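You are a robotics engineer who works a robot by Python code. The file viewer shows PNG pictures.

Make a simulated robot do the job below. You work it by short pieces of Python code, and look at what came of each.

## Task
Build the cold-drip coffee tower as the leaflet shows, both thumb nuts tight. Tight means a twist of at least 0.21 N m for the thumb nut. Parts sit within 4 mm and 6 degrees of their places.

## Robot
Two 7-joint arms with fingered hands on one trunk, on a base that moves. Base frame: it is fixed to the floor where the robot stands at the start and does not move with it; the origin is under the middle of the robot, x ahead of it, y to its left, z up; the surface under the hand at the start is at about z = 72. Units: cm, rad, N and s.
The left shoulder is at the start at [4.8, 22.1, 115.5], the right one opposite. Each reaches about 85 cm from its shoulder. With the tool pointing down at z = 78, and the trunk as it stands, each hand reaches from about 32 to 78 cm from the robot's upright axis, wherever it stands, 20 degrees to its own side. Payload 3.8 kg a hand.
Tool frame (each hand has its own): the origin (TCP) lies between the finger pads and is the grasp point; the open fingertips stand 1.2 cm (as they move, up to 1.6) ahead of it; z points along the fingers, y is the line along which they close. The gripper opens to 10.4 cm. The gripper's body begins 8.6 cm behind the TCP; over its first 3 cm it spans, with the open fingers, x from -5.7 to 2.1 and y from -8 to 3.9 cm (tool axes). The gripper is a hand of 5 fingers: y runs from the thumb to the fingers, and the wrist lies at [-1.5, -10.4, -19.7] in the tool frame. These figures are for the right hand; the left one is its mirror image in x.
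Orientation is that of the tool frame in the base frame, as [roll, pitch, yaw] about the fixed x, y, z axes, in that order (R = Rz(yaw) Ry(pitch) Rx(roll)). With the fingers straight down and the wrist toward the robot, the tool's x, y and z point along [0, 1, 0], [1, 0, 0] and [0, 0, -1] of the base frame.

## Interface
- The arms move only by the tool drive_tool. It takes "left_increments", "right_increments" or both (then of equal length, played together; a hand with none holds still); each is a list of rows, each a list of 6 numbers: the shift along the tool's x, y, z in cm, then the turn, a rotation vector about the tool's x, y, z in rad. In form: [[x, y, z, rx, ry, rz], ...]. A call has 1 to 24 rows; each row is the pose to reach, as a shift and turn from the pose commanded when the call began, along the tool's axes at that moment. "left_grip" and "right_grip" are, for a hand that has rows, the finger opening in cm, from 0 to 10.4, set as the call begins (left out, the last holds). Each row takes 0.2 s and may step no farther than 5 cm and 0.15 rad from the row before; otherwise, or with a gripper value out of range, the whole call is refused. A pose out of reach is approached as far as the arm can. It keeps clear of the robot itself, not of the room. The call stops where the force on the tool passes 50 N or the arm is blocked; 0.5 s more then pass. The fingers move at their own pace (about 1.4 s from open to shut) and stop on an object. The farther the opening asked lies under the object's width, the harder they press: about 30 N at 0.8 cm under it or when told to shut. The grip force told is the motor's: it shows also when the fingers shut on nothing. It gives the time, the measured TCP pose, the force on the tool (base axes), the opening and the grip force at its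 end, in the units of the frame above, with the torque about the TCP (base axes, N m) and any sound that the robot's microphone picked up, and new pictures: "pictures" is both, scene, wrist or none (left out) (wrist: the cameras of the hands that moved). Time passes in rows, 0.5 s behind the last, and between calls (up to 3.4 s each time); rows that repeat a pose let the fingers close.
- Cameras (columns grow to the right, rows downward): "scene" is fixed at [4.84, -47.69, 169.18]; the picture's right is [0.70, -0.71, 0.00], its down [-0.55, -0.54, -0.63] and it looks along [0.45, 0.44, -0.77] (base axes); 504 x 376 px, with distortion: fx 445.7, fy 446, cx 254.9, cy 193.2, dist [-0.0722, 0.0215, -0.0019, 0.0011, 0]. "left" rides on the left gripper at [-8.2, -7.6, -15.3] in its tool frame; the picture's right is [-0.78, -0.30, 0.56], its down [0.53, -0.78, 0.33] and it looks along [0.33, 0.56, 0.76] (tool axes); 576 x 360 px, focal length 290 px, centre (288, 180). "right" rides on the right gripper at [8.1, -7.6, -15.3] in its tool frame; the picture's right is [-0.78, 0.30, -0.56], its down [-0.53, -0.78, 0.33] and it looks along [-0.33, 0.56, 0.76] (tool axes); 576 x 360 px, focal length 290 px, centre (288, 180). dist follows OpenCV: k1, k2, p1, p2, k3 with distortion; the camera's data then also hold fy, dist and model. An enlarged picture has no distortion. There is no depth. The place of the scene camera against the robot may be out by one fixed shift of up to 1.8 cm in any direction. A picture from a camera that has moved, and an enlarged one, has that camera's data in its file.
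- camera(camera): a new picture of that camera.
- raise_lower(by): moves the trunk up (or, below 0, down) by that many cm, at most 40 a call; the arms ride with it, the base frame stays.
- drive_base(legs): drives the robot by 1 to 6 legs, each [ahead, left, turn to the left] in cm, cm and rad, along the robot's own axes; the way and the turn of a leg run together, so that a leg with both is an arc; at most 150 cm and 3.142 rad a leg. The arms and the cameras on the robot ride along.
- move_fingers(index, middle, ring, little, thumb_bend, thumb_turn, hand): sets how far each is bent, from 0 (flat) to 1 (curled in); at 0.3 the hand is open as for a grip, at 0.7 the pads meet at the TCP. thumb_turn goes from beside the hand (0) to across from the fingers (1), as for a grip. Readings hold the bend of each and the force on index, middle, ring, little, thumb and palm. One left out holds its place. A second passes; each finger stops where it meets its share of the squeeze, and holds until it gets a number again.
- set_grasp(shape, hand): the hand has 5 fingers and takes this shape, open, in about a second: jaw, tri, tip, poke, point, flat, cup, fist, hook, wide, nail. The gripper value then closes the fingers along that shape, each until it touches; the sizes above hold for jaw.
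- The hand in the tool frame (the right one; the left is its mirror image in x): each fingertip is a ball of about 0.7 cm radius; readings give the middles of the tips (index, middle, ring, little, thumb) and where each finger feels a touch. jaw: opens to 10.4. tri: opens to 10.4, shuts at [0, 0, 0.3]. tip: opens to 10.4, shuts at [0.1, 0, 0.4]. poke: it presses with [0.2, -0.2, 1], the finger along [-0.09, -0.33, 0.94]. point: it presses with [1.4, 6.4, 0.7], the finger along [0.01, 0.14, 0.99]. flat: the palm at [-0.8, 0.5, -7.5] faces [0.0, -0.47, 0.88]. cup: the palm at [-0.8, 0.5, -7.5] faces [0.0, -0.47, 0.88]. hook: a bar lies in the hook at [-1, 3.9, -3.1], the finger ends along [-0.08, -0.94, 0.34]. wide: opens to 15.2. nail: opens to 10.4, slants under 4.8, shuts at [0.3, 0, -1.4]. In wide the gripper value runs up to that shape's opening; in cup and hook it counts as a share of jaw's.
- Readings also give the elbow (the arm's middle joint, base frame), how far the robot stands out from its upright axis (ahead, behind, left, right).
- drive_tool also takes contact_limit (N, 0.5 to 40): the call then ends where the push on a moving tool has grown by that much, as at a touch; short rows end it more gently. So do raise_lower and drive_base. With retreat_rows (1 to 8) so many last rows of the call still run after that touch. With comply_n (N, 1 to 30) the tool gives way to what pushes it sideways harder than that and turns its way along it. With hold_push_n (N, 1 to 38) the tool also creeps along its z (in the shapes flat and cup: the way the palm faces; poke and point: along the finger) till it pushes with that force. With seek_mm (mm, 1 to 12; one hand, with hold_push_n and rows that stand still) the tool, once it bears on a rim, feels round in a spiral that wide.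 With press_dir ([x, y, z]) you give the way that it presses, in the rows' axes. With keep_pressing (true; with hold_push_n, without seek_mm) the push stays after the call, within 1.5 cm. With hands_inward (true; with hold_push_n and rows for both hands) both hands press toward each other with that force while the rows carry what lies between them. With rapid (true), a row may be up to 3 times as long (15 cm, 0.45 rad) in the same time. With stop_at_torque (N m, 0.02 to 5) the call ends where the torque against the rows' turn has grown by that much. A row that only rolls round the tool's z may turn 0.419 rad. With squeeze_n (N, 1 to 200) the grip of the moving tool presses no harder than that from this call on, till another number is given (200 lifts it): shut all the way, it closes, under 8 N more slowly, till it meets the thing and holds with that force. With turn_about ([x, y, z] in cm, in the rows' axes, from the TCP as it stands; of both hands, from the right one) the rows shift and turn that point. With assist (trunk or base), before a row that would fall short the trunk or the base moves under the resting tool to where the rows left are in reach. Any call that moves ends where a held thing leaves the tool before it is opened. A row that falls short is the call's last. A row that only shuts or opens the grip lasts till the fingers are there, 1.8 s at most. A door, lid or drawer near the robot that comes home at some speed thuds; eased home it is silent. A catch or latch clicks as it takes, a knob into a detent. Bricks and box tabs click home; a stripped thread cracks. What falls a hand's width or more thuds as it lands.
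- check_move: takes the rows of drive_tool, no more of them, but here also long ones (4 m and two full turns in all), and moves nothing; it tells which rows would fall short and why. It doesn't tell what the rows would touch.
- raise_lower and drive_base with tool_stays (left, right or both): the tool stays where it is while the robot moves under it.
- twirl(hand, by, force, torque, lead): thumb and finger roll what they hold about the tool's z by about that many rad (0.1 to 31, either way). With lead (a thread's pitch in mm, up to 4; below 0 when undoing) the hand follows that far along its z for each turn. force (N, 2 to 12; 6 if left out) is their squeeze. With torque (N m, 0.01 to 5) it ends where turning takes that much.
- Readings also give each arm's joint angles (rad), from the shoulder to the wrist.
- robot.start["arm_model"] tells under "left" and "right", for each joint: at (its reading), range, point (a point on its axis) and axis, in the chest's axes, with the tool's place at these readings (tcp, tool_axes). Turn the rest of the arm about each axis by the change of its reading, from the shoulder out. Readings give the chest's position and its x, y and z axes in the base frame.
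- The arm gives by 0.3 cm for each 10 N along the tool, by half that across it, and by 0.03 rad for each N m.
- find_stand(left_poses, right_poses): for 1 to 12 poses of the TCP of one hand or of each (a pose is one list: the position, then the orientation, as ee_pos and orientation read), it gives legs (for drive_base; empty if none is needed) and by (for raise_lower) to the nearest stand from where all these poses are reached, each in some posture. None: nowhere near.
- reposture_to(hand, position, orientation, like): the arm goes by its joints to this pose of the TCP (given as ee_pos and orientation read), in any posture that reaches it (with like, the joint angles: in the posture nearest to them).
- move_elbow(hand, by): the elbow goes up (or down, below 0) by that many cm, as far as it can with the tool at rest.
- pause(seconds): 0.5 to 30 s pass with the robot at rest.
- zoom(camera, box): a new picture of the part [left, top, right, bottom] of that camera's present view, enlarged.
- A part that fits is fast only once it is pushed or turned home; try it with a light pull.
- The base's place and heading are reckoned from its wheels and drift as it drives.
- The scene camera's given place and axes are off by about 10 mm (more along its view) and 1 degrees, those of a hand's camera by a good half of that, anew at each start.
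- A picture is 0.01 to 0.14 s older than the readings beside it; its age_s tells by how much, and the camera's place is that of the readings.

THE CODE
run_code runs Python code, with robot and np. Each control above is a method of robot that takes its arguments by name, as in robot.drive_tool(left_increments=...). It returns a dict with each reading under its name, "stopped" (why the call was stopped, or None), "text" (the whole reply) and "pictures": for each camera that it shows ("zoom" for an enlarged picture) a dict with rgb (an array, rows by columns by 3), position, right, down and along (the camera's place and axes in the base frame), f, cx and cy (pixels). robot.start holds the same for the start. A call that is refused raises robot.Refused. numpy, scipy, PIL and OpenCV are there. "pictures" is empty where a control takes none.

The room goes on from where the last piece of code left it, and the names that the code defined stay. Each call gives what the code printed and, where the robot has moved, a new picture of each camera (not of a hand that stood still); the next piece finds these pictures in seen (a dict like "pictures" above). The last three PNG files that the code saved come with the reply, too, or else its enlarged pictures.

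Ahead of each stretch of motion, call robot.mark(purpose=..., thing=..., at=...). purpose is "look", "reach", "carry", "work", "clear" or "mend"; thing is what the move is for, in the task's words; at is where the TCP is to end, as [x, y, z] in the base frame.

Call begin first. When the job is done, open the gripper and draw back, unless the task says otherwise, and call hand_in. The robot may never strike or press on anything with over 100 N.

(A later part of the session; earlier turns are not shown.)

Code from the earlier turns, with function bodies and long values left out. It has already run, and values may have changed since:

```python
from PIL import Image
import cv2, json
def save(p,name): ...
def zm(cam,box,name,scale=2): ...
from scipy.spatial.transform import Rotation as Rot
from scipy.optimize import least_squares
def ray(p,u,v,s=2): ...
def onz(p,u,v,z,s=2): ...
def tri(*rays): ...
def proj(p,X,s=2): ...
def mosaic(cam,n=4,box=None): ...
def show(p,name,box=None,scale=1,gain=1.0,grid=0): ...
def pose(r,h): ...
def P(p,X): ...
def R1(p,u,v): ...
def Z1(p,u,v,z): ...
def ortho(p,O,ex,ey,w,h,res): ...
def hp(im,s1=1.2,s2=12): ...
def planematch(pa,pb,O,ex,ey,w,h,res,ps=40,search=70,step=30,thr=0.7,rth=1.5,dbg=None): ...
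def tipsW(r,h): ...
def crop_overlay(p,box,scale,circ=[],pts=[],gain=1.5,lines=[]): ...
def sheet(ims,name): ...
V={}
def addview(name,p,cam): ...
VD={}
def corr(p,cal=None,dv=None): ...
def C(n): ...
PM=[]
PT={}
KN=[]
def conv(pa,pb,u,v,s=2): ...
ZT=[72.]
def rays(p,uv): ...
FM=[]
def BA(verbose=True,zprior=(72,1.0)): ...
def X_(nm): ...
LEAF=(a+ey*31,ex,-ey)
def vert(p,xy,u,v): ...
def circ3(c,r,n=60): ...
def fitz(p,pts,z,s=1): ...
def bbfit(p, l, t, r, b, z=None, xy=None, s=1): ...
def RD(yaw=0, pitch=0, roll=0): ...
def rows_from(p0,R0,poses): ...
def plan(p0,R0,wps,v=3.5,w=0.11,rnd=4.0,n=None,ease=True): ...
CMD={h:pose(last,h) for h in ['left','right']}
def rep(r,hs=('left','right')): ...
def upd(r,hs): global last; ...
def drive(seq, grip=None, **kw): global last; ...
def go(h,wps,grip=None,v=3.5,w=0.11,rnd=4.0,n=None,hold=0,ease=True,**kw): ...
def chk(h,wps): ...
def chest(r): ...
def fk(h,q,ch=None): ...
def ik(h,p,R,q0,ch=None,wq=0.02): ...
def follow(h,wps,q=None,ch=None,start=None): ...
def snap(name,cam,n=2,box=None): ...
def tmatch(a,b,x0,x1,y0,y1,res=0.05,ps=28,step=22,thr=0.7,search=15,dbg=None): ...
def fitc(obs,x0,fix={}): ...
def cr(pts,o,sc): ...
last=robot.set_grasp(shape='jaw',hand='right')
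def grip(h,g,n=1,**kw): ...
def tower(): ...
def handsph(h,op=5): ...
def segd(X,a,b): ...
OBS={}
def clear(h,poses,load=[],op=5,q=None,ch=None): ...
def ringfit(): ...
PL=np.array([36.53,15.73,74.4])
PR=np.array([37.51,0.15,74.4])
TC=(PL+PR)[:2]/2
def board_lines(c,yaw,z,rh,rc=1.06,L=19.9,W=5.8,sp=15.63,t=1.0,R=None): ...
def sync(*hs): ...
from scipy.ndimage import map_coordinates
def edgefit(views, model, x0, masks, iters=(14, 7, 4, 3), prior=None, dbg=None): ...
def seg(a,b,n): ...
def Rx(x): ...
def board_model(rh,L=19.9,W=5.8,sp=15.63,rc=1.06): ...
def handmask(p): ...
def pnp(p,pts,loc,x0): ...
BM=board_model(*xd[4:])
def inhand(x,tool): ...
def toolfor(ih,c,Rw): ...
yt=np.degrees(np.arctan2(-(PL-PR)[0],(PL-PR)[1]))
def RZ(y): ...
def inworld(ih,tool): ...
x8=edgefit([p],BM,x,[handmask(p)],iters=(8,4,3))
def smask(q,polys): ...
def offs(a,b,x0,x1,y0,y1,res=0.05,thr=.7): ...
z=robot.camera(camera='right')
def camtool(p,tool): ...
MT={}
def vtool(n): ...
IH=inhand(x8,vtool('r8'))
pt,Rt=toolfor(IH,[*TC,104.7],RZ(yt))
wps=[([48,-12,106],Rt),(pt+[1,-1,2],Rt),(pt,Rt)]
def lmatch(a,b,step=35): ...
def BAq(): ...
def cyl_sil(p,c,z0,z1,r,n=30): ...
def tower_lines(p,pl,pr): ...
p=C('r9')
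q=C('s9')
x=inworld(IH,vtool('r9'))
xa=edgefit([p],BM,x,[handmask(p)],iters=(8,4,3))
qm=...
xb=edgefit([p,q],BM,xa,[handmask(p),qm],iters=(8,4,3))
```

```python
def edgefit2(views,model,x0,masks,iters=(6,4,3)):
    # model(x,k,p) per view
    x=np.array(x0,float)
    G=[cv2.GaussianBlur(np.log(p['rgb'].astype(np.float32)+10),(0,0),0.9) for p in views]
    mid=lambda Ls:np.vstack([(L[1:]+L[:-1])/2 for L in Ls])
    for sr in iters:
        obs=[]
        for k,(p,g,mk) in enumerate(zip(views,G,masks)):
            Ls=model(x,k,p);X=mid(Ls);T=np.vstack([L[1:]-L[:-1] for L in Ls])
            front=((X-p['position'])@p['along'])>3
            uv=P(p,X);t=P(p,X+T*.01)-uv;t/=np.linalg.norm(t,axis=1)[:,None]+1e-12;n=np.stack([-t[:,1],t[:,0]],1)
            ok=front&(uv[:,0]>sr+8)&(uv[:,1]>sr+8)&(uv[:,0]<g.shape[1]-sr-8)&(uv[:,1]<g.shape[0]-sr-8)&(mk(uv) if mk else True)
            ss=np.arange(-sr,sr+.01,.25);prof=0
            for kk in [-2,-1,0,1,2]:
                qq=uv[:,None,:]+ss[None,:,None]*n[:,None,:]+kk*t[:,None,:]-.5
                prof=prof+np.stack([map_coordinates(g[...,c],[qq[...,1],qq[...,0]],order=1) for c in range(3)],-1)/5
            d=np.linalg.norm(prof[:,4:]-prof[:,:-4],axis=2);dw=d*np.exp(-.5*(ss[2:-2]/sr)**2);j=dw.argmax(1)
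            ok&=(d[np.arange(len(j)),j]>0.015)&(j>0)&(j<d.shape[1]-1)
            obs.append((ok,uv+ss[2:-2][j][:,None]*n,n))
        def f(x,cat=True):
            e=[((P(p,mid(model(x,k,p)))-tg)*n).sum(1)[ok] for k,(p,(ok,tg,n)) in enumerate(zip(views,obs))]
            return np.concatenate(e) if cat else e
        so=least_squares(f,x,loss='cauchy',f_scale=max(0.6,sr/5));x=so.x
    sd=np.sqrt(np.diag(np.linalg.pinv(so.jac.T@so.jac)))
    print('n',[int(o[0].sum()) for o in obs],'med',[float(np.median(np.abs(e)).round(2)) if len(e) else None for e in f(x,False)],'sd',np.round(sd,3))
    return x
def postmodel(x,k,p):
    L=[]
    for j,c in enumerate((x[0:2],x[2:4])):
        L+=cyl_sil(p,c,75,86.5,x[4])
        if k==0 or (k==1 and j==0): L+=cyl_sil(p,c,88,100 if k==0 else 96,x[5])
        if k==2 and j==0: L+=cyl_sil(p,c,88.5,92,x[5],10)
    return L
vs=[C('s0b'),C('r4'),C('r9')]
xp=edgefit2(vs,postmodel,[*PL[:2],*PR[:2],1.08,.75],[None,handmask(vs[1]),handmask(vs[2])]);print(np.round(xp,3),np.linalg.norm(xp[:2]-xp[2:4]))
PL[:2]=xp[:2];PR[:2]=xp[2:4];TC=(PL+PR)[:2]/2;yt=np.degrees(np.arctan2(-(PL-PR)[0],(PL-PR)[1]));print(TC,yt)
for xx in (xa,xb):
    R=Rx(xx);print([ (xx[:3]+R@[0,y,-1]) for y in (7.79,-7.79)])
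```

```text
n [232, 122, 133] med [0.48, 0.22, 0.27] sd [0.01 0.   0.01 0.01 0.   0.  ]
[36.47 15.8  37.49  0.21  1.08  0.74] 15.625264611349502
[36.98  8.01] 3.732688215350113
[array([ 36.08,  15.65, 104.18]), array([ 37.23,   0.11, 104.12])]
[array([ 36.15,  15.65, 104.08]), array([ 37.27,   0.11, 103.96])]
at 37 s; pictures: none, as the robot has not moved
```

```python
def relmove(h,xcur,c,Rw):
    # tool target (in measured frame) that takes an object at xcur to (c,Rw)
    p,R=CMD[h];dR=Rw@Rx(xcur).T
    return np.array(c)+dR@(p-xcur[:3]),dR@R
sync('right')
xc=(xa+xb)/2;xc[3]=0.3;xc[4]=0
t1=relmove('right',xc,[*TC,104.2],RZ(yt));t2=relmove('right',xc,[*TC,101.95],RZ(yt))
r=go('right',[t1,t2],v=0.8,rnd=0.3,contact_limit=4)
p=snap('r10','right',3);q=snap('s10','scene',6,[110,135,215,235])
lmatch('s7','r10');lmatch('r9','r10');tmatch('s0','r10',25,60,5,48);tmatch('r9','r10',20,60,10,48)
BAq();p=C('r10');q=C('s10')
x=np.r_[TC,101.95,0,0,yt]
xa=edgefit([p],BM,x,[handmask(p)],iters=(8,4,3));print(xa)
Image.fromarray(crop_overlay(p,[250,320,900,980],1.6,lines=BM(xa)+tower_lines(p,PL,PR))).save('a.png')
Image.fromarray(crop_overlay(q,[0,50,638,560],1.6,lines=BM(xa)+tower_lines(q,PL,PR))).save('b.png')
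```

```text
t 38.9 stopped None
  right [ 37.1    9.1  102.06] yaw 3.75 z [   2.4   -1.1 -100. ] F [1.1, 0.4, -0.5] M [0.02, 0.01, -0.03] open 5.0 15.1 ff [8.3, 4.4, 1.9, 0.1, 14.5, 0.0] elb [32.91, -24.99, 122.92]
  | right joints allow a turn about the tool's z of: [5.236, -1.222]
s7 r10 leaf 152
r9 r10 leaf 149
s0 r10 73
r9 r10 217
scene [ 1.87 -1.06  2.16] [0.51 0.28 0.05] sd [0.13 0.08 0.11] [0.04 0.07 0.06]
left [-0.6  -0.32 -1.38] [0.01 0.05 0.08] sd [0.09 0.1  0.11] [0.11 0.11 0.1 ]
right [-0.38 -0.27 -0.54] [ 0.55  0.46 -0.65] sd [0.07 0.06 0.08] [0.08 0.07 0.07]
table 72.07 0.1
[('s7r9', 0.012), ('l0r9', 0.008), ('s0r9', 0.008), ('r0r9', 0.005), ('s7r10', 0.011), ('r9r10', 0.008)]
edgefit n [143] med 0.79 sd [0.01 0.01 0.02 0.17 0.42 0.08]
[ 37.01   8.03 102.12   0.56  -3.03   4.03]
at 39 s; pictures: scene, right, a.png, b.png
```

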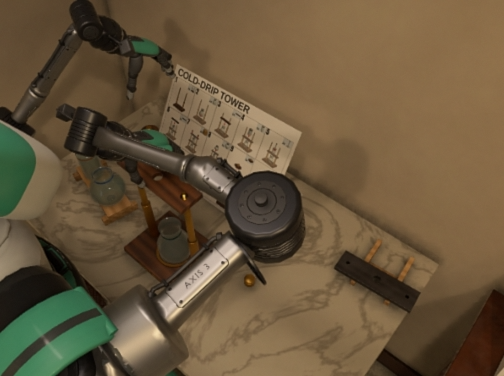

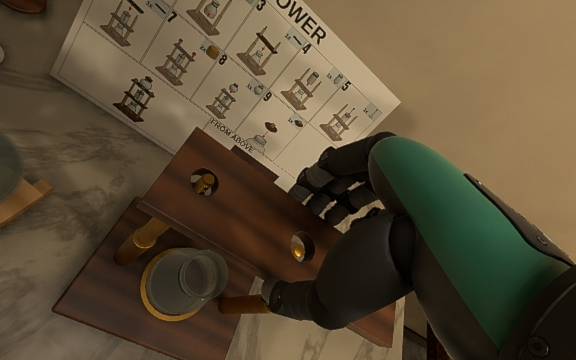

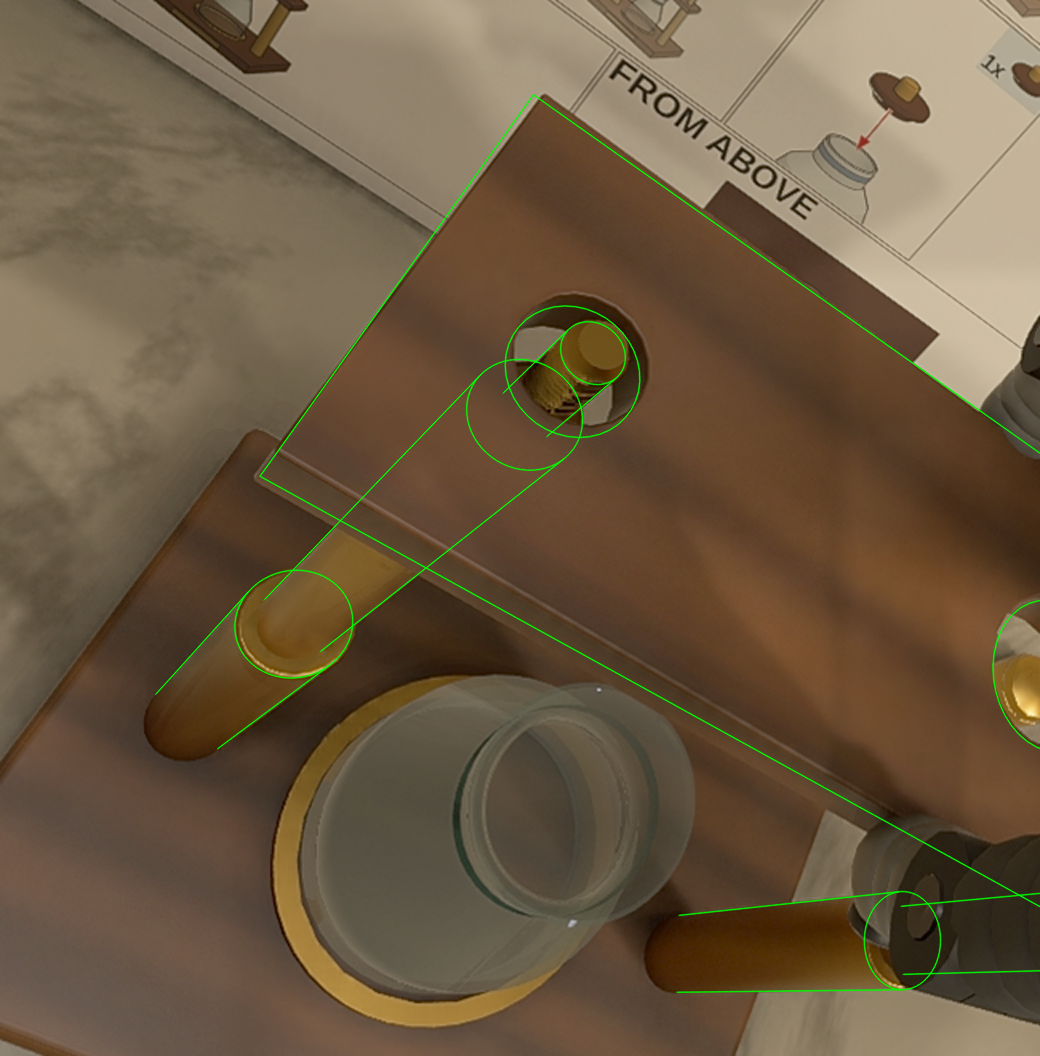

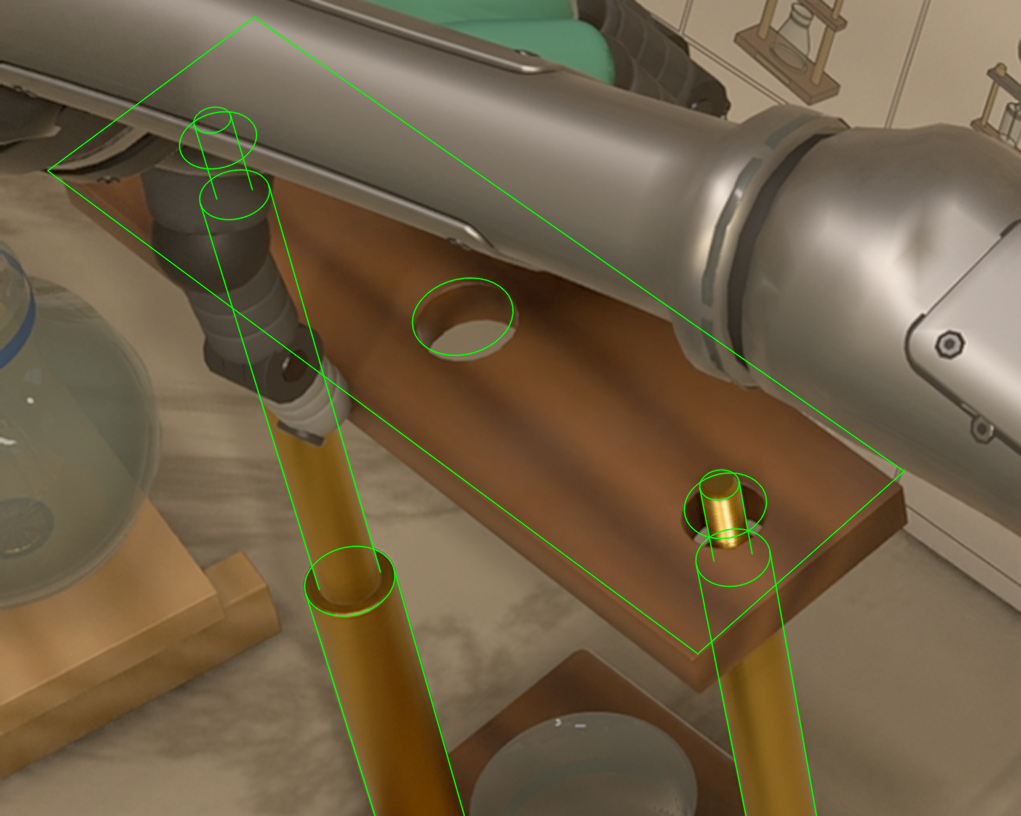

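```python
x9=edgefit([C('r9'),C('s9')],BM,xb,[handmask(C('r9')),qm],iters=(4,3))
IH=inhand(x9,vtool('r9'));x=inworld(IH,vtool('r10'));print(x)
qm2=smask(q,[cr([(0,0),(1021,0),(1021,570),(900,470),(740,400),(675,370),(665,320),(275,190),(360,400),(320,455),(270,430),(140,260),(135,180),(0,180)],(0,50),1.6)])
xa=edgefit([p],BM,x,[handmask(p)],iters=(6,4,3));print(xa)
xb=edgefit([p,q],BM,xa,[handmask(p),qm2],iters=(6,4,3));print(xb)
for xx in (xa,xb):
    R=Rx(xx);print([ (xx[:3]+R@[0,y,-1]) for y in (7.81,-7.81)],PL,PR)
sheet([crop_overlay(p,[520,460,720,640],3,lines=BM(xb)+tower_lines(p,PL,PR)),crop_overlay(q,[390,310,530,430],4.5,lines=BM(xb)+tower_lines(q,PL,PR))],'a.png')
```

```text
edgefit n [186, 158] med 0.3 sd [0.01 0.   0.01 0.1  0.17 0.04]
[ 37.16   7.98 101.95   0.43  -0.58   3.65]
edgefit n [197] med 0.38 sd [0.01 0.   0.02 0.13 0.25 0.06]
[ 37.12   8.02 102.05   0.52  -0.06   3.05]
edgefit n [182, 155] med 0.53 sd [0.01 0.   0.01 0.11 0.2  0.07]
[ 37.1    8.01 101.99   1.    -0.41   2.82]
[array([ 36.71,  15.83, 101.12]), array([ 37.54,   0.23, 100.98])] [36.47 15.8  74.4 ] [37.49  0.21 74.4 ]
[array([ 36.72,  15.83, 101.13]), array([ 37.49,   0.23, 100.86])] [36.47 15.8  74.4 ] [37.49  0.21 74.4 ]
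at 39 s; pictures: a.png
```

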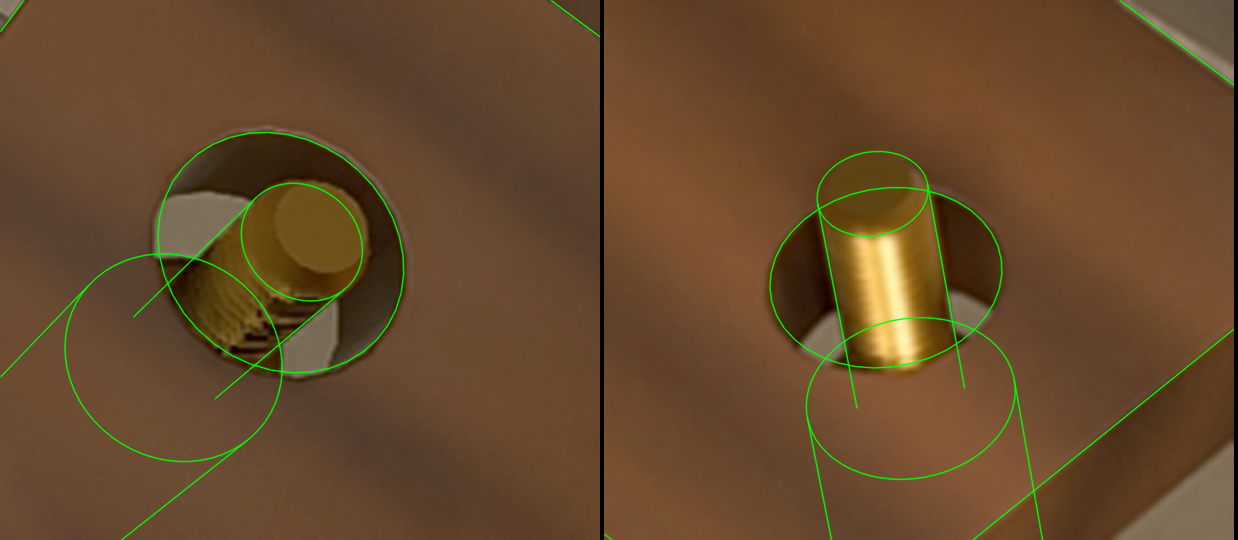

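```python
sync('right')
xc=(xa+xb)/2;xc[4]=0;xc[3]=0.6
t1=relmove('right',xc,[*TC,101.9],RZ(yt));t2=relmove('right',xc,[*TC,99.8],RZ(yt))
ps=[t1]+[(t1[0]+(t2[0]-t1[0])*u,t1[1]) for u in [0.1,.25,.45,.7,1]]
r=drive({'right':ps},contact_limit=4)
p=snap('r11','right',4,[135,130,279,220]);q=snap('s11','scene',6,[135,165,219,228])
sheet([crop_overlay(p,[0,0,576,360],1.2),crop_overlay(q,[0,0,504,376],1.2)],'a.png')
```

```text
t 40.8 stopped None
  right [36.83  9.04 99.64] yaw 4.40 z [  2.6  -2.2 -99.9] F [1.6, 0.1, -0.8] M [0.03, -0.04, 0.05] open 5.02 15.6 ff [8.4, 4.9, 2.3, 0.0, 14.1, 0.0] elb [33.1, -24.87, 122.14]
  | right joints allow a turn about the tool's z of: [5.411, -1.222]
at 41 s; pictures: scene, right, a.png
```

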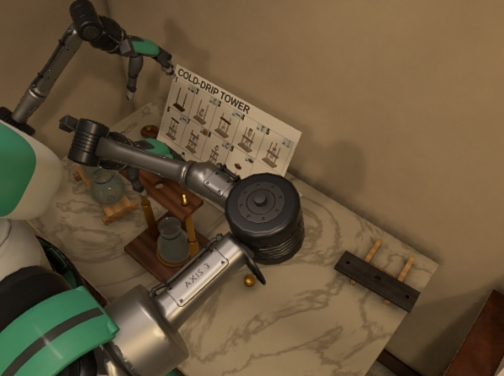

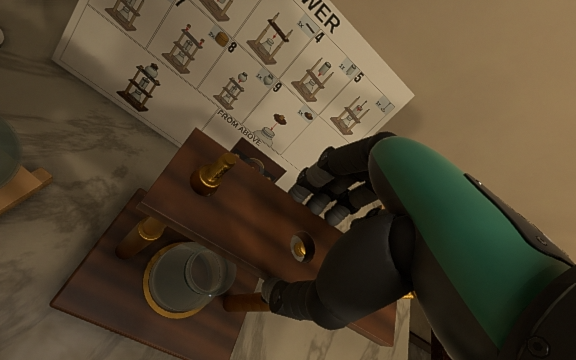

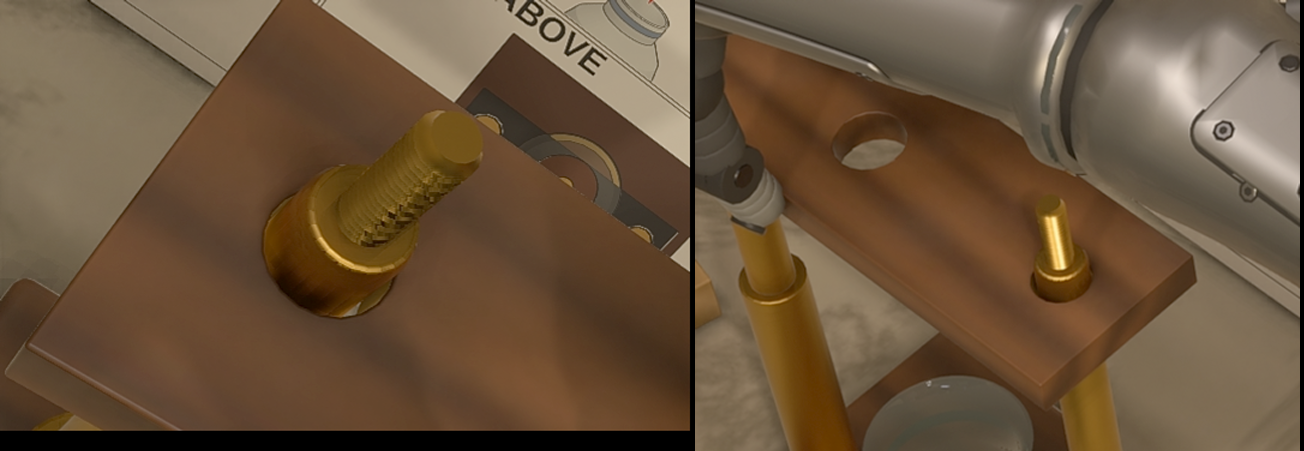

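```python
sync('right');p0,R0=CMD['right']
R1_=Rot.from_rotvec([0.012,0,0]).as_matrix()@R0
ps=[(p0+[0.08,-0.03,-z],R1_) for z in [0.5,1.5,3,4.5,6,7.5,9,10.2,10.9,11.3,11.6,11.9,12.2]]
r=drive({'right':ps},contact_limit=5,comply_n=2)
p=snap('r12','right',2);q=snap('s12','scene',5,[120,160,220,280])
sheet([crop_overlay(p,[150,100,850,700],1.1),crop_overlay(q,[0,0,q['rgb'].shape[1],q['rgb'].shape[0]],1.0,lines=BM(np.r_[TC,88,0,0,yt]))],'a.png')
```

```text
t 46.3 stopped stopped in row 12 (right hand): the force on the tool changed by as much as was asked; the commanded pose now lies on the row's line, as far along as the tool got
  right [36.93  9.08 88.35] yaw 4.46 z [  3.1  -2.1 -99.9] F [0.5, -0.7, 0.7] M [-0.15, 0.01, 0.07] open 5.06 17.3 ff [8.6, 5.3, 4.5, 0.0, 15.3, 0.0] elb [33.89, -23.33, 117.1]
  | right joints allow a turn about the tool's z of: [4.712, -1.222]
  | stopped in row 12 (right hand): the force on the tool changed by as much as was asked; the commanded pose now lies on the row's line, as far along as the tool got
at 46 s; pictures: scene, right, a.png
```

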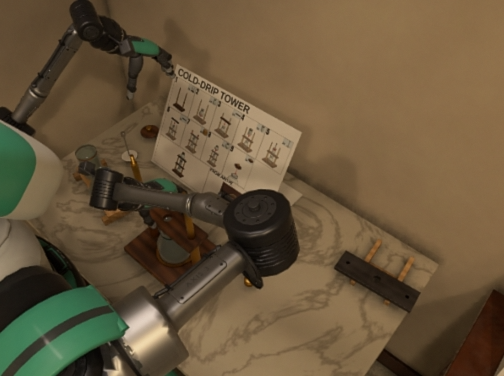

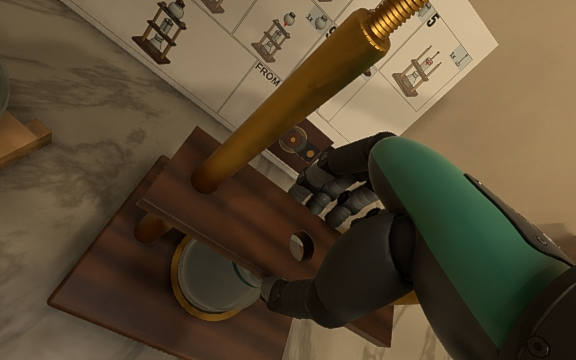

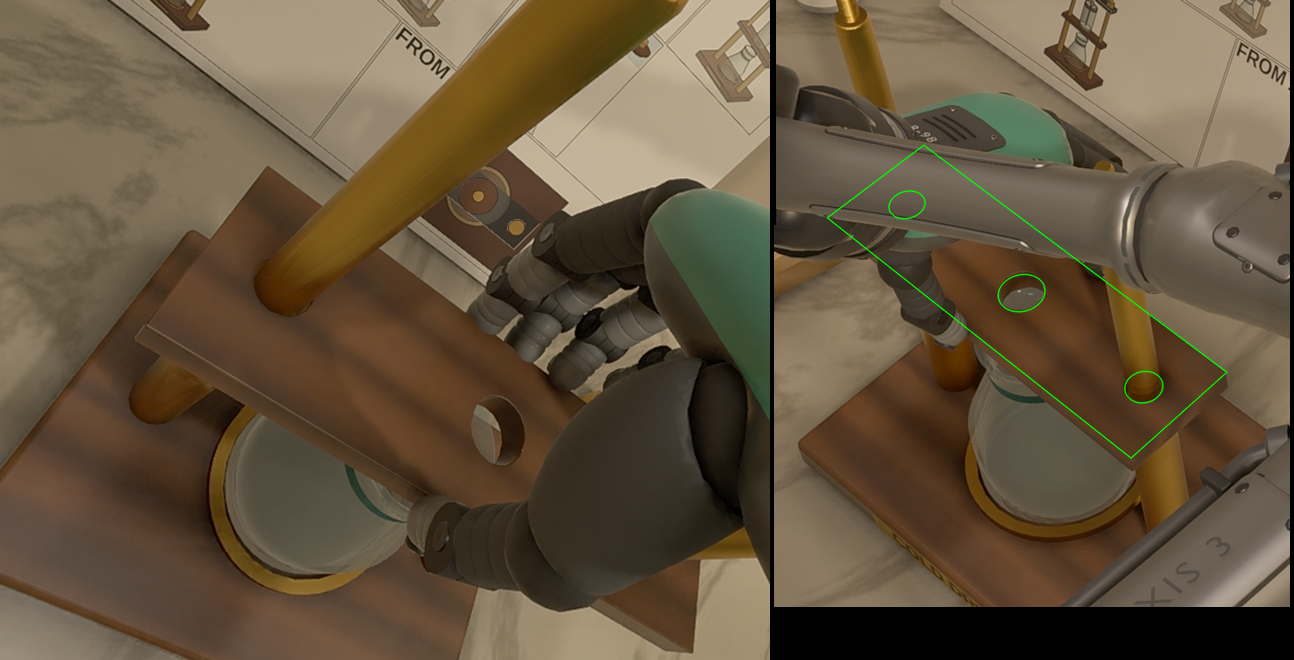

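```python
Cc=C('s0c');k=1.5;zt=ZT[0]
f1=Z1(Cc,380/k,1058/k,zt);print(f1,vert(Cc,f1,358/k,1018/k));f2=Z1(Cc,682/k,897/k,zt);print(f2,vert(Cc,f2,672/k,860/k))
print('rack top corner',tri(R1(Cc,620/k,860/k),R1(C('r9'),98/.9,422/.9+100)), tri(R1(Cc,646/k,826/k),R1(C('r9'),126/.9,405/.9+100)))
for zr in [74.3,74.6,74.9]:
    a,b,c=[Z1(Cc,u/k,v/k,zr) for u,v in [(403,980),(620,860),(102,533)]]
    gh=bbfit(Cc,393,774,470,832,z=zr,s=k)[0];print(zr,a,b,c,'globe hole',gh)
    d=(c-a)/np.linalg.norm(c-a);mid=(a+b)/2;n=np.cross(d,[0,0,1])
    o,dd=R1(Cc,197/k,383/k);X=o+dd*((mid-o)@n)/(dd@n);print('  cyl rim',X,bbfit(Cc,95,312,299,452,z=X[2],s=k),(X-mid)@d,(np.r_[gh[:2],zr]-mid)@d,(np.r_[gh[:2],zr]-mid)@n,np.linalg.norm(c-a))
    print('  globe rim',bbfit(Cc,255,517,450,657,xy=gh[:2],s=k),'band',bbfit(Cc,255,528,453,681,xy=gh[:2],s=k))
```

```text
[29.56 28.87 72.07] (array([29.5 , 28.88, 74.13]), [0.06, 0.06])
[39.33 27.43 72.07] (array([39.36, 27.42, 73.85]), [0.03, 0.03])
rack top corner (array([38.6 , 29.27, 72.92]), [0.0, 0.0]) (array([39.53, 28.71, 74.27]), [0.05, 0.05])
74.3 [31.09 28.99 74.3 ] [38.15 28.16 74.3 ] [34.5  50.98 74.3 ] globe hole [35.48 34.04  1.13]
  cyl rim [37.12 44.72 83.5 ] (array([37.18, 44.79,  2.95]), array([-0. ,  0.1,  0. , -0.1])) 16.335209594390932 5.531288489868929 0.015863553342667737 22.253152852733656
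  globe rim (array([83.92,  2.69]), array([-4.7,  1.7, -5.1,  2.1])) band (array([83.26,  2.81]), array([-2.6,  3.3,  2. , -3. ]))
74.6 [31.02 28.75 74.6 ] [38.05 27.92 74.6 ] [34.41 50.67 74.6 ] globe hole [35.39 33.78  1.13]
  cyl rim [37.03 44.42 83.77] (array([37.08, 44.49,  2.94]), array([-0. ,  0.1,  0. , -0.1])) 16.28300816543422 5.5136124900353 0.015812859163704767 22.182039814912397
  globe rim (array([84.19,  2.68]), array([-4.7,  1.7, -5.1,  2.1])) band (array([83.53,  2.8 ]), array([-2.6,  3.3,  2. , -3. ]))
74.9 [30.94 28.5  74.9 ] [37.95 27.68 74.9 ] [34.33 50.35 74.9 ] globe hole [35.31 33.52  1.13]
  cyl rim [36.93 44.13 84.04] (array([36.99, 44.2 ,  2.93]), array([-0. ,  0.1,  0. , -0.1])) 16.230806736477593 5.4959364901120376 0.01576216498447122 22.110926777091127
  globe rim (array([84.46,  2.67]), array([-4.7,  1.7, -5.1,  2.1])) band (array([83.8,  2.8]), array([-2.6,  3.3,  2. , -3. ]))
at 46 s; pictures: none, as the robot has not moved
```

```python
sync('left','right')
km=np.mean([X_(n) for n in ('bkL','bkM','bkR')],0);kl,kr=X_('bkL'),X_('bkR');yk=np.degrees(np.arctan2(-(kl-kr)[0],(kl-kr)[1]));Rk=RD(yk)
pk=km+1.0*Rk[:,0];pk[2]=km[2]-0.15;print(pk,yk)
p0,R0=CMD['right']
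wr=[(p0+[0,0,7],R0),([43,9,101],RD(6)),([47,0,104],None),([55,-18,100],Rk),(pk+[-0.5,0,9],Rk)]
CYL=np.array([37.0,44.3]);Rc=RD(5)
pc=np.r_[CYL,82.0]-0.3*Rc[:,0]
wl=[(pc+[3,-3,14],Rc),(pc+[0,0,6],Rc)]
chk('right',wr);chk('left',wl+[(pc,Rc),(pc+[0,0,8],Rc),([44,25,110],RD(-3)),([44,8,104],None),([37,8,100],None),([37,8,95],None)])
psr=plan(p0,R0,wr,v=3.6);psl=plan(*CMD['left'],wl,n=len(psr));print(len(psr))
clear('right',psr,op=7);clear('left',psl,op=8.5);
```

```text
[ 64.88 -31.51  74.68] 8.193556741475778
every row is in reach
right fingertips at the last pose, as now bent (base frame): [[67.7, -30.4, 83.2], [68.0, -32.1, 83.2], [67.9, -33.9, 83.7], [68.0, -35.3, 84.8], [61.1, -32.0, 83.3]]
left hand would fall short: row 7, 8 (row 7: the arm would meet the other arm; short by 0.6 cm and 0.0 rad; no clear posture reaches the last pose from here; it does with the base -7.1 cm ahead and 7.1 to the left; it does with the tool turned by [0.017, 0.262, 0.0] rad about the base axes; with assist the robot looks for a place from which the rows are in reach)
left fingertips at the last pose, as now bent (base frame): [[42.6, 7.1, 94.7], [42.8, 8.8, 94.6], [43.0, 10.5, 95.0], [42.8, 12.0, 96.9], [31.0, 8.3, 94.8]]
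22
{'PL': (3.3, 1, 3), 'PR': (2.4, 0, 3), 'wall': (10.6, 21, 10), 'ikerr': (-0.0, 21, 0), 'leaf': (15.0, 11, 7)} qmin [ 1.56  0.15 -1.83  1.32 -2.25  0.67 -2.75] qmax [ 1.94  1.03 -1.58  2.09 -1.83  1.59 -1.22]
{'PL': (14.3, 9, 12), 'PR': (25.3, 2, 12), 'wall': (17.9, 0, 10), 'ikerr': (-0.0, 21, 0), 'leaf': (11.9, 0, 8)} qmin [-0.23  0.52 -0.18  1.97  0.79 -1.8  -0.05] qmax [ 0.85  0.87  0.7   2.28  0.86 -1.48  0.42]
at 46 s; pictures: scene
```

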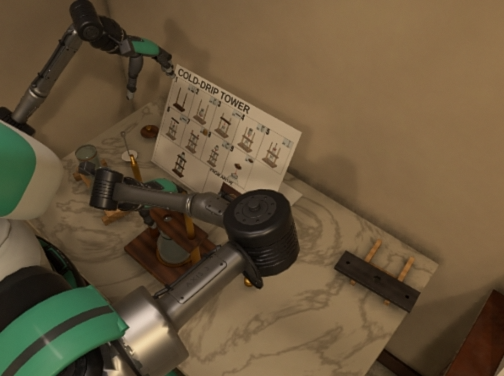

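```python
robot.mark(purpose='clear',thing='brown middle board',at=[43,9,101])
r=grip('right',6.9)
robot.mark(purpose='reach',thing='glass cylinder (left hand), black top board (right hand)',at=[float(x) for x in pc])
r=drive({'right':psr,'left':psl},{'left':8.5})
p=snap('l13','left',3);q=snap('s13','scene',4,[60,100,230,300])
show(p,'a.png',box=[500,200,1728,1080],gain=1.6);
Image.fromarray(crop_overlay(q,[0,0,q['rgb'].shape[1],q['rgb'].shape[0]],1.3,lines=BM(np.r_[TC,88,0,0,yt]))).save('b.png')
```

```text
t 47.8 stopped None
  right [36.95  9.1  88.34] yaw 4.46 z [  3.1  -2.1 -99.9] F [-0.3, -0.1, 0.3] M [0.04, 0.01, -0.03] open 7.1 0.2 ff [0.1, 0.1, 0.1, 0.0, 0.1, 0.1] elb [33.89, -23.33, 117.1]
  | right joints allow a turn about the tool's z of: [4.712, -1.222]
t 52.6 stopped None
  right [ 64.62 -31.74  83.53] yaw 8.32 z [  -0.2    0.5 -100. ] F [-0.1, 0.1, -0.8] M [0.06, -0.03, 0.0] open 7.09 0.0 ff [0.0, 0.0, 0.1, 0.1, 0.0, 0.0] elb [24.03, -43.93, 112.63]
  left [36.98 44.16 87.94] yaw 5.05 z [   0.4    0.  -100. ] F [0.2, -0.6, -0.1] M [-0.02, 0.01, 0.0] open 8.55 0.0 ff [0.1, 0.1, 0.0, 0.0, 0.0, 0.1] elb [-2.03, 38.59, 92.56]
  | left joints allow a turn about the tool's z of: [3.491, -1.222]
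  | right joints allow a turn about the tool's z of: [1.92, 0.0]
at 53 s; pictures: scene, right, left, a.png, b.png
```

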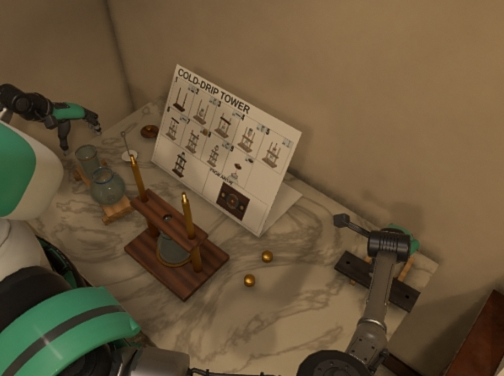

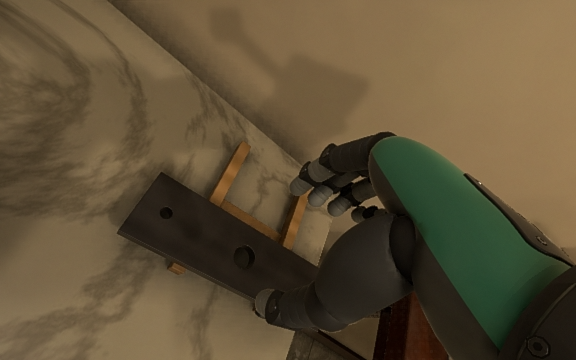

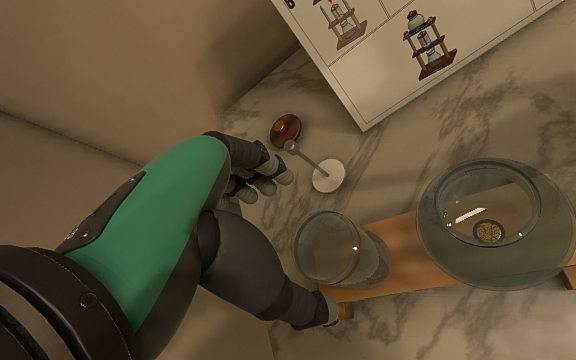

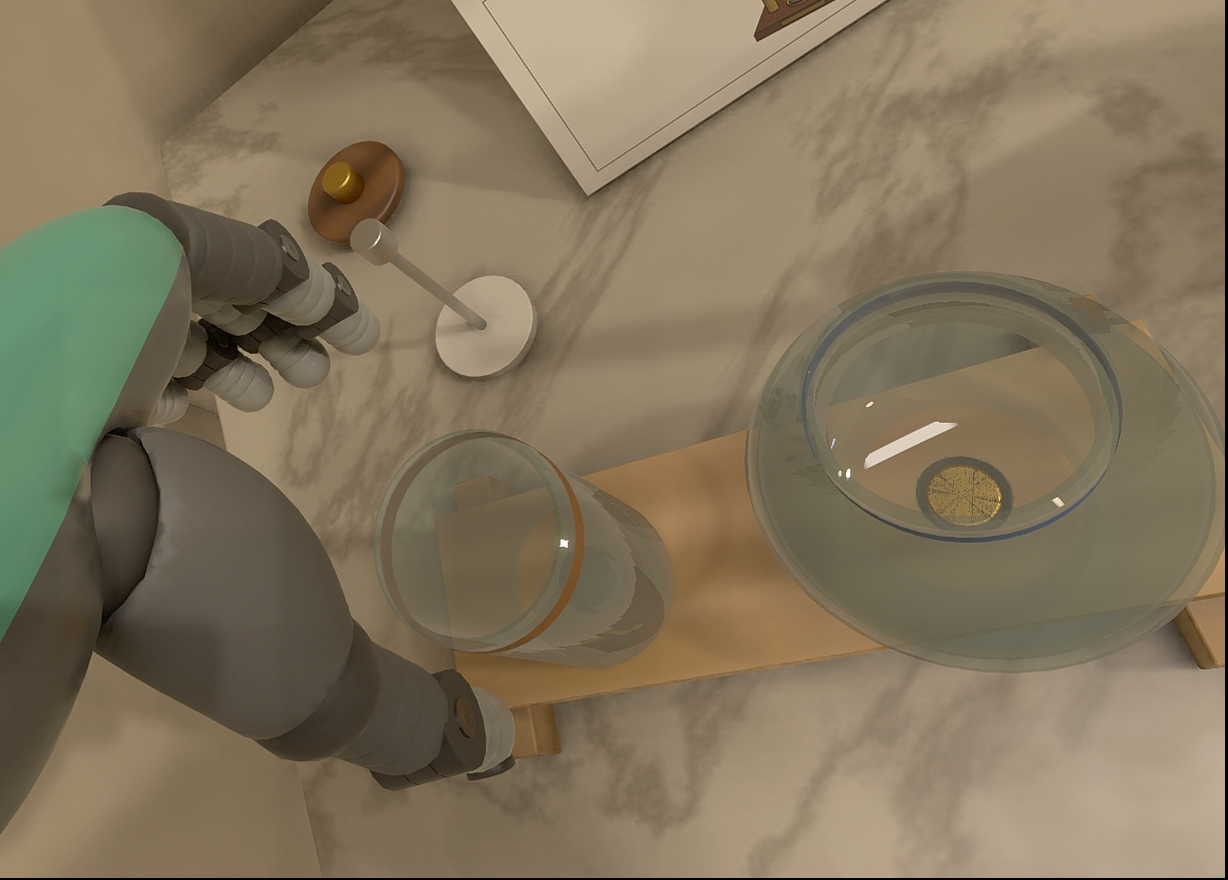

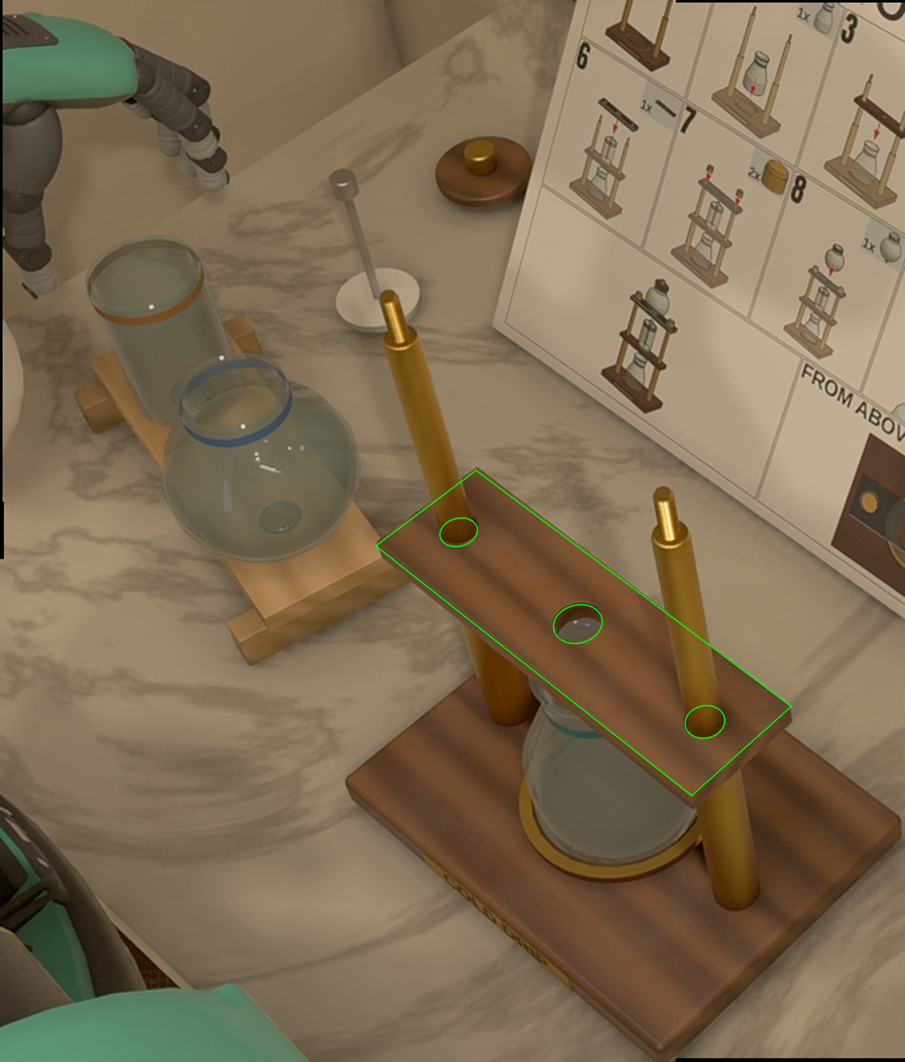

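```python
tmatch('s0','l13',20,70,15,60,thr=.65);tmatch('l6','l13',38,62,15,52,thr=.65);tmatch('r9','l13',25,60,15,48,thr=.65);lmatch('s0','l13',20)
PT['fk']={'l13':(869,438),'l0':(1212,1352),'s0c':(538/1.5,213/1.5)}
PT['lk']={'l13':(836,379),'s0c':(775/1.5,167/1.5)}
info=BAq();print(info['fk'],info['lk'])
a=C('l13');b=C('s0c');o=(500,200)
def f2(pa,pb,x0,**k): return fitc([(a,cr(pa,o,1)),(b,cr(pb,(0,0),1.5))],x0,**k)
print('cyl rim',f2([(375,545),(385,490),(420,447),(480,429),(385,600),(420,637)],[(95,392),(120,345),(170,317),(212,312),(260,323),(292,357)],[37,44,84,3]))
print('cyl band low',f2([(583,530),(575,480),(570,590),(540,630),(500,651)],[(110,440),(140,464),(180,471),(230,461),(275,428),(298,392)],[37,44,83,3]))
print('globe band',f2([(803,405),(820,345),(870,300),(950,281),(1040,300),(1100,352),(1122,415),(1100,485),(1040,528),(965,543),(880,520),(825,470)],[(265,650),(300,674),(345,681),(400,665),(437,635),(452,595)],[35,33,83,2.7]))
print('globe hole',f2([(916,490),(962,456),(1014,498),(968,535)],[(393,808),(436,774),(470,798),(426,832)],[35,33,75,1.1]))
print('filter disc',f2([(435,340),(495,276),(532,315),(473,378)],[(526,428),(612,371),(673,412),(585,472)],[49,45,72.5,2.4]))
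print('lid disc',f2([(308,205),(377,141),(405,175),(337,241)],[(698,208),(790,143),(740,153),(765,254),(830,245)],[60,49,73,2.9]))
```

```text
s0 l13 118
l6 l13 62
r9 l13 71
s0 l13 leaf 52
scene [ 1.84 -1.1   2.16] [0.48 0.3  0.05] sd [0.11 0.07 0.11] [0.04 0.06 0.06]
left [-0.62 -0.32 -1.38] [0.   0.07 0.05] sd [0.07 0.08 0.1 ] [0.09 0.09 0.09]
right [-0.39 -0.27 -0.55] [ 0.54  0.49 -0.66] sd [0.07 0.06 0.08] [0.08 0.07 0.07]
table 72.08 0.1
[('l0r9', 0.008), ('s0r9', 0.008), ('r0r9', 0.005), ('s7r10', 0.011), ('r9r10', 0.008), ('s0l13', 0.011)]
(array([49.19, 45.19, 81.97]), [0.05, 0.01, 0.06]) (array([59.87, 49.22, 74.66]), [0.0, 0.0])
cyl rim (array([36.79, 43.89, 84.45,  2.82]), np.float64(0.084))
cyl band low (array([36.76, 43.8 , 83.59,  2.8 ]), np.float64(0.14))
globe band (array([35.19, 32.97, 84.14,  2.7 ]), np.float64(0.12))
globe hole (array([35.13, 33.  , 75.44,  1.12]), np.float64(0.036))
filter disc (array([49.23, 45.29, 72.7 ,  2.39]), np.float64(0.038))
lid disc (array([59.8 , 49.01, 73.36,  2.95]), np.float64(0.113))
at 53 s; pictures: none, as the robot has not moved
```

```python
CYL=np.array([36.78,43.86]);GLB=np.array([35.16,32.98])
print(vtool('l13')[0],pose(last,'left')[0])
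sync('left','right')
pc=np.r_[CYL,82.6]-0.25*Rc[:,0]
r=go('left',[(pc+[0,0,3.5],Rc),(pc,Rc)],v=1.6,rnd=1)
r=grip('left',4.2,squeeze_n=12);print(r['left_fingertips'],r.get('left_touch'))
p=snap('l14','left',3,[220,120,440,340])
Image.fromarray(crop_overlay(p,[0,0,p['rgb'].shape[1],p['rgb'].shape[0]],1.2,[(x,.6) for x in p['tips']],lines=[circ3([*CYL,84.45],2.85),circ3([*CYL,83.59],2.85),circ3([*CYL,75.4],2.85)])).save('a.png')
```

```text
[36.87 44.04 87.98] [36.98 44.16 87.94]
t 54.1 stopped None
  left [36.85 43.6  82.51] yaw 5.11 z [  -0.7    0.  -100. ] F [0.4, -0.4, -0.5] M [0.02, 0.01, -0.02] open 8.55 0.0 ff [0.1, 0.0, 0.1, 0.0, 0.1, 0.1] elb [-4.03, 36.46, 91.79]
  | left joints allow a turn about the tool's z of: [3.491, -4.363]
t 55.6 stopped None
  left [36.86 43.6  82.51] yaw 5.05 z [  -0.7    0.  -100. ] F [0.0, -1.0, 0.3] M [-0.02, 0.01, -0.04] open 4.69 11.6 ff [6.8, 4.2, 0.2, 0.0, 11.2, 0.0] elb [-4.03, 36.46, 91.79]
  | left joints allow a turn about the tool's z of: [3.491, -4.363]
[[-0.67, 2.96, 0.42], [1.15, 3.11, 0.36], [2.59, 2.32, 0.01], [4.18, 2.71, -1.12], [-0.09, -3.3, 0.27]] [[-0.56, 2.46, 0.43], [0.98, 2.58, 0.39], None, None, [0.12, -2.88, 0.23]]
at 56 s; pictures: scene, left, a.png
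```

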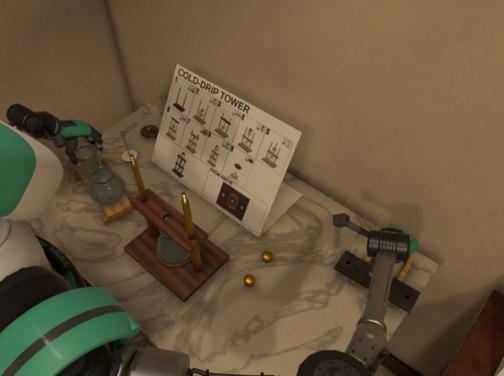

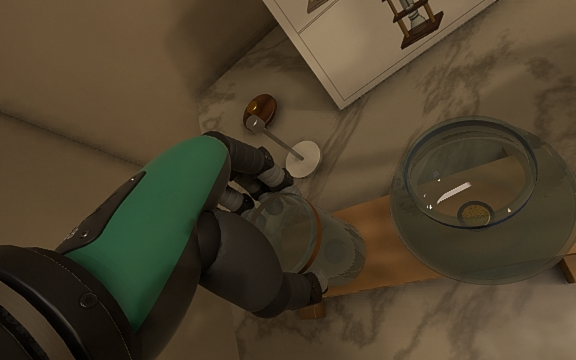

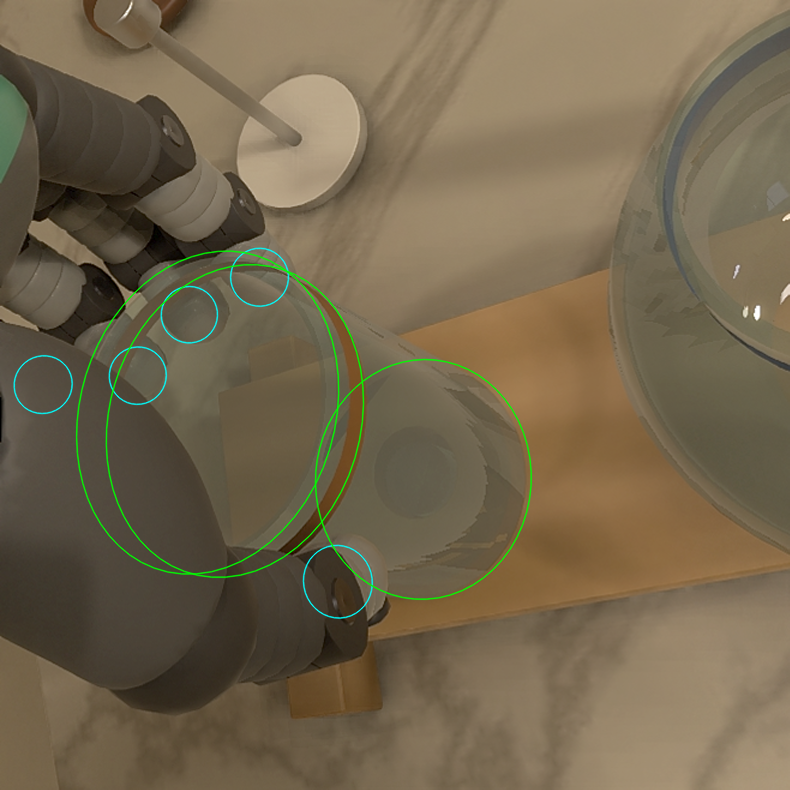

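```python
sync('left');p0,R0=CMD['left'];Rp=RD(-2)
offc=R0.T@(np.r_[CYL,75.4]-p0+[0.1,0.1,0]*np.array(1));print(offc)
ptc=np.r_[TC,88.0]-Rp@offc;print(ptc)
wl=[(p0+[0,0,5],R0),([41,38,98],R0),([45,20,105],Rp),([44,9,104.5],Rp),(ptc+[0.5,0,6.5],Rp),(ptc+[0,0,3.0],Rp)]
chk('left',wl+[(ptc,Rp)])
OBS['globe']=([*GLB,79],[*GLB,81],4.5);OBS['filter']=([49.2,45.2,73],[49.2,45.2,81.5],1)
ps=plan(p0,R0,wl,v=3.0);print(len(ps));clear('left',ps,op=5.6,load=[[.25,0,0,2.9],[.25,0,4.5,2.9],[.25,0,8.3,1]]);
```

```text
[0.35 0.1  7.11]
[36.87  7.66 95.11]
every row is in reach
left fingertips at the last pose, as now bent (base frame): [[39.6, 6.7, 94.9], [39.8, 8.5, 94.9], [39.1, 10.1, 95.3], [39.5, 11.6, 96.5], [33.3, 7.6, 94.9]]
22
{'PL': (3.1, 21, 3), 'PR': (3.9, 19, 14), 'wall': (27.4, 12, 11), 'ikerr': (-0.0, 21, 0), 'leaf': (15.1, 0, 15), 'globe': (3.5, 2, 15), 'filter': (7.2, 0, 10)} qmin [-0.3   0.48 -0.95  2.21  0.71 -2.01 -0.07] qmax [ 1.16  0.84  0.67  2.5   0.86 -1.36  1.28]
at 56 s; pictures: scene
```

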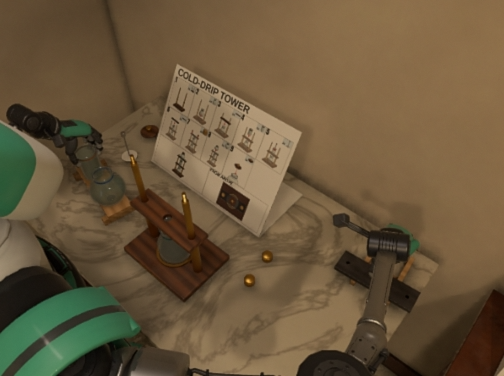

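```python
robot.mark(purpose='carry',thing='glass cylinder',at=[float(x) for x in ptc])
r=drive({'left':ps});print(r['left_fingertips'],r['left_joint angles'])
p=snap('l15','left',3);q=snap('s15','scene',6,[120,150,210,250])
show(p,'a.png',box=[650,350,1600,1080],gain=1.7);show(q,'b.png',gain=1.7,scale=1.4)
```

```text
t 60.7 stopped None
  left [36.63  7.49 98.26] yaw -2.34 z [   0.5   -0.  -100. ] F [-0.1, -0.2, -1.0] M [-0.02, 0.02, 0.0] open 4.6 11.8 ff [6.9, 4.4, 0.9, 0.0, 11.5, 0.0] elb [25.99, 41.51, 109.95]
  | left joints allow a turn about the tool's z of: [0.0, -1.396]
[[-0.62, 2.95, 0.43], [1.12, 3.04, 0.33], [2.76, 2.22, -0.09], [4.2, 2.44, -1.26], [-0.09, -3.3, 0.27]] [1.401, 0.813, -1.218, 2.513, 0.887, -1.792, 1.463]
at 61 s; pictures: scene, left, a.png, b.png
```

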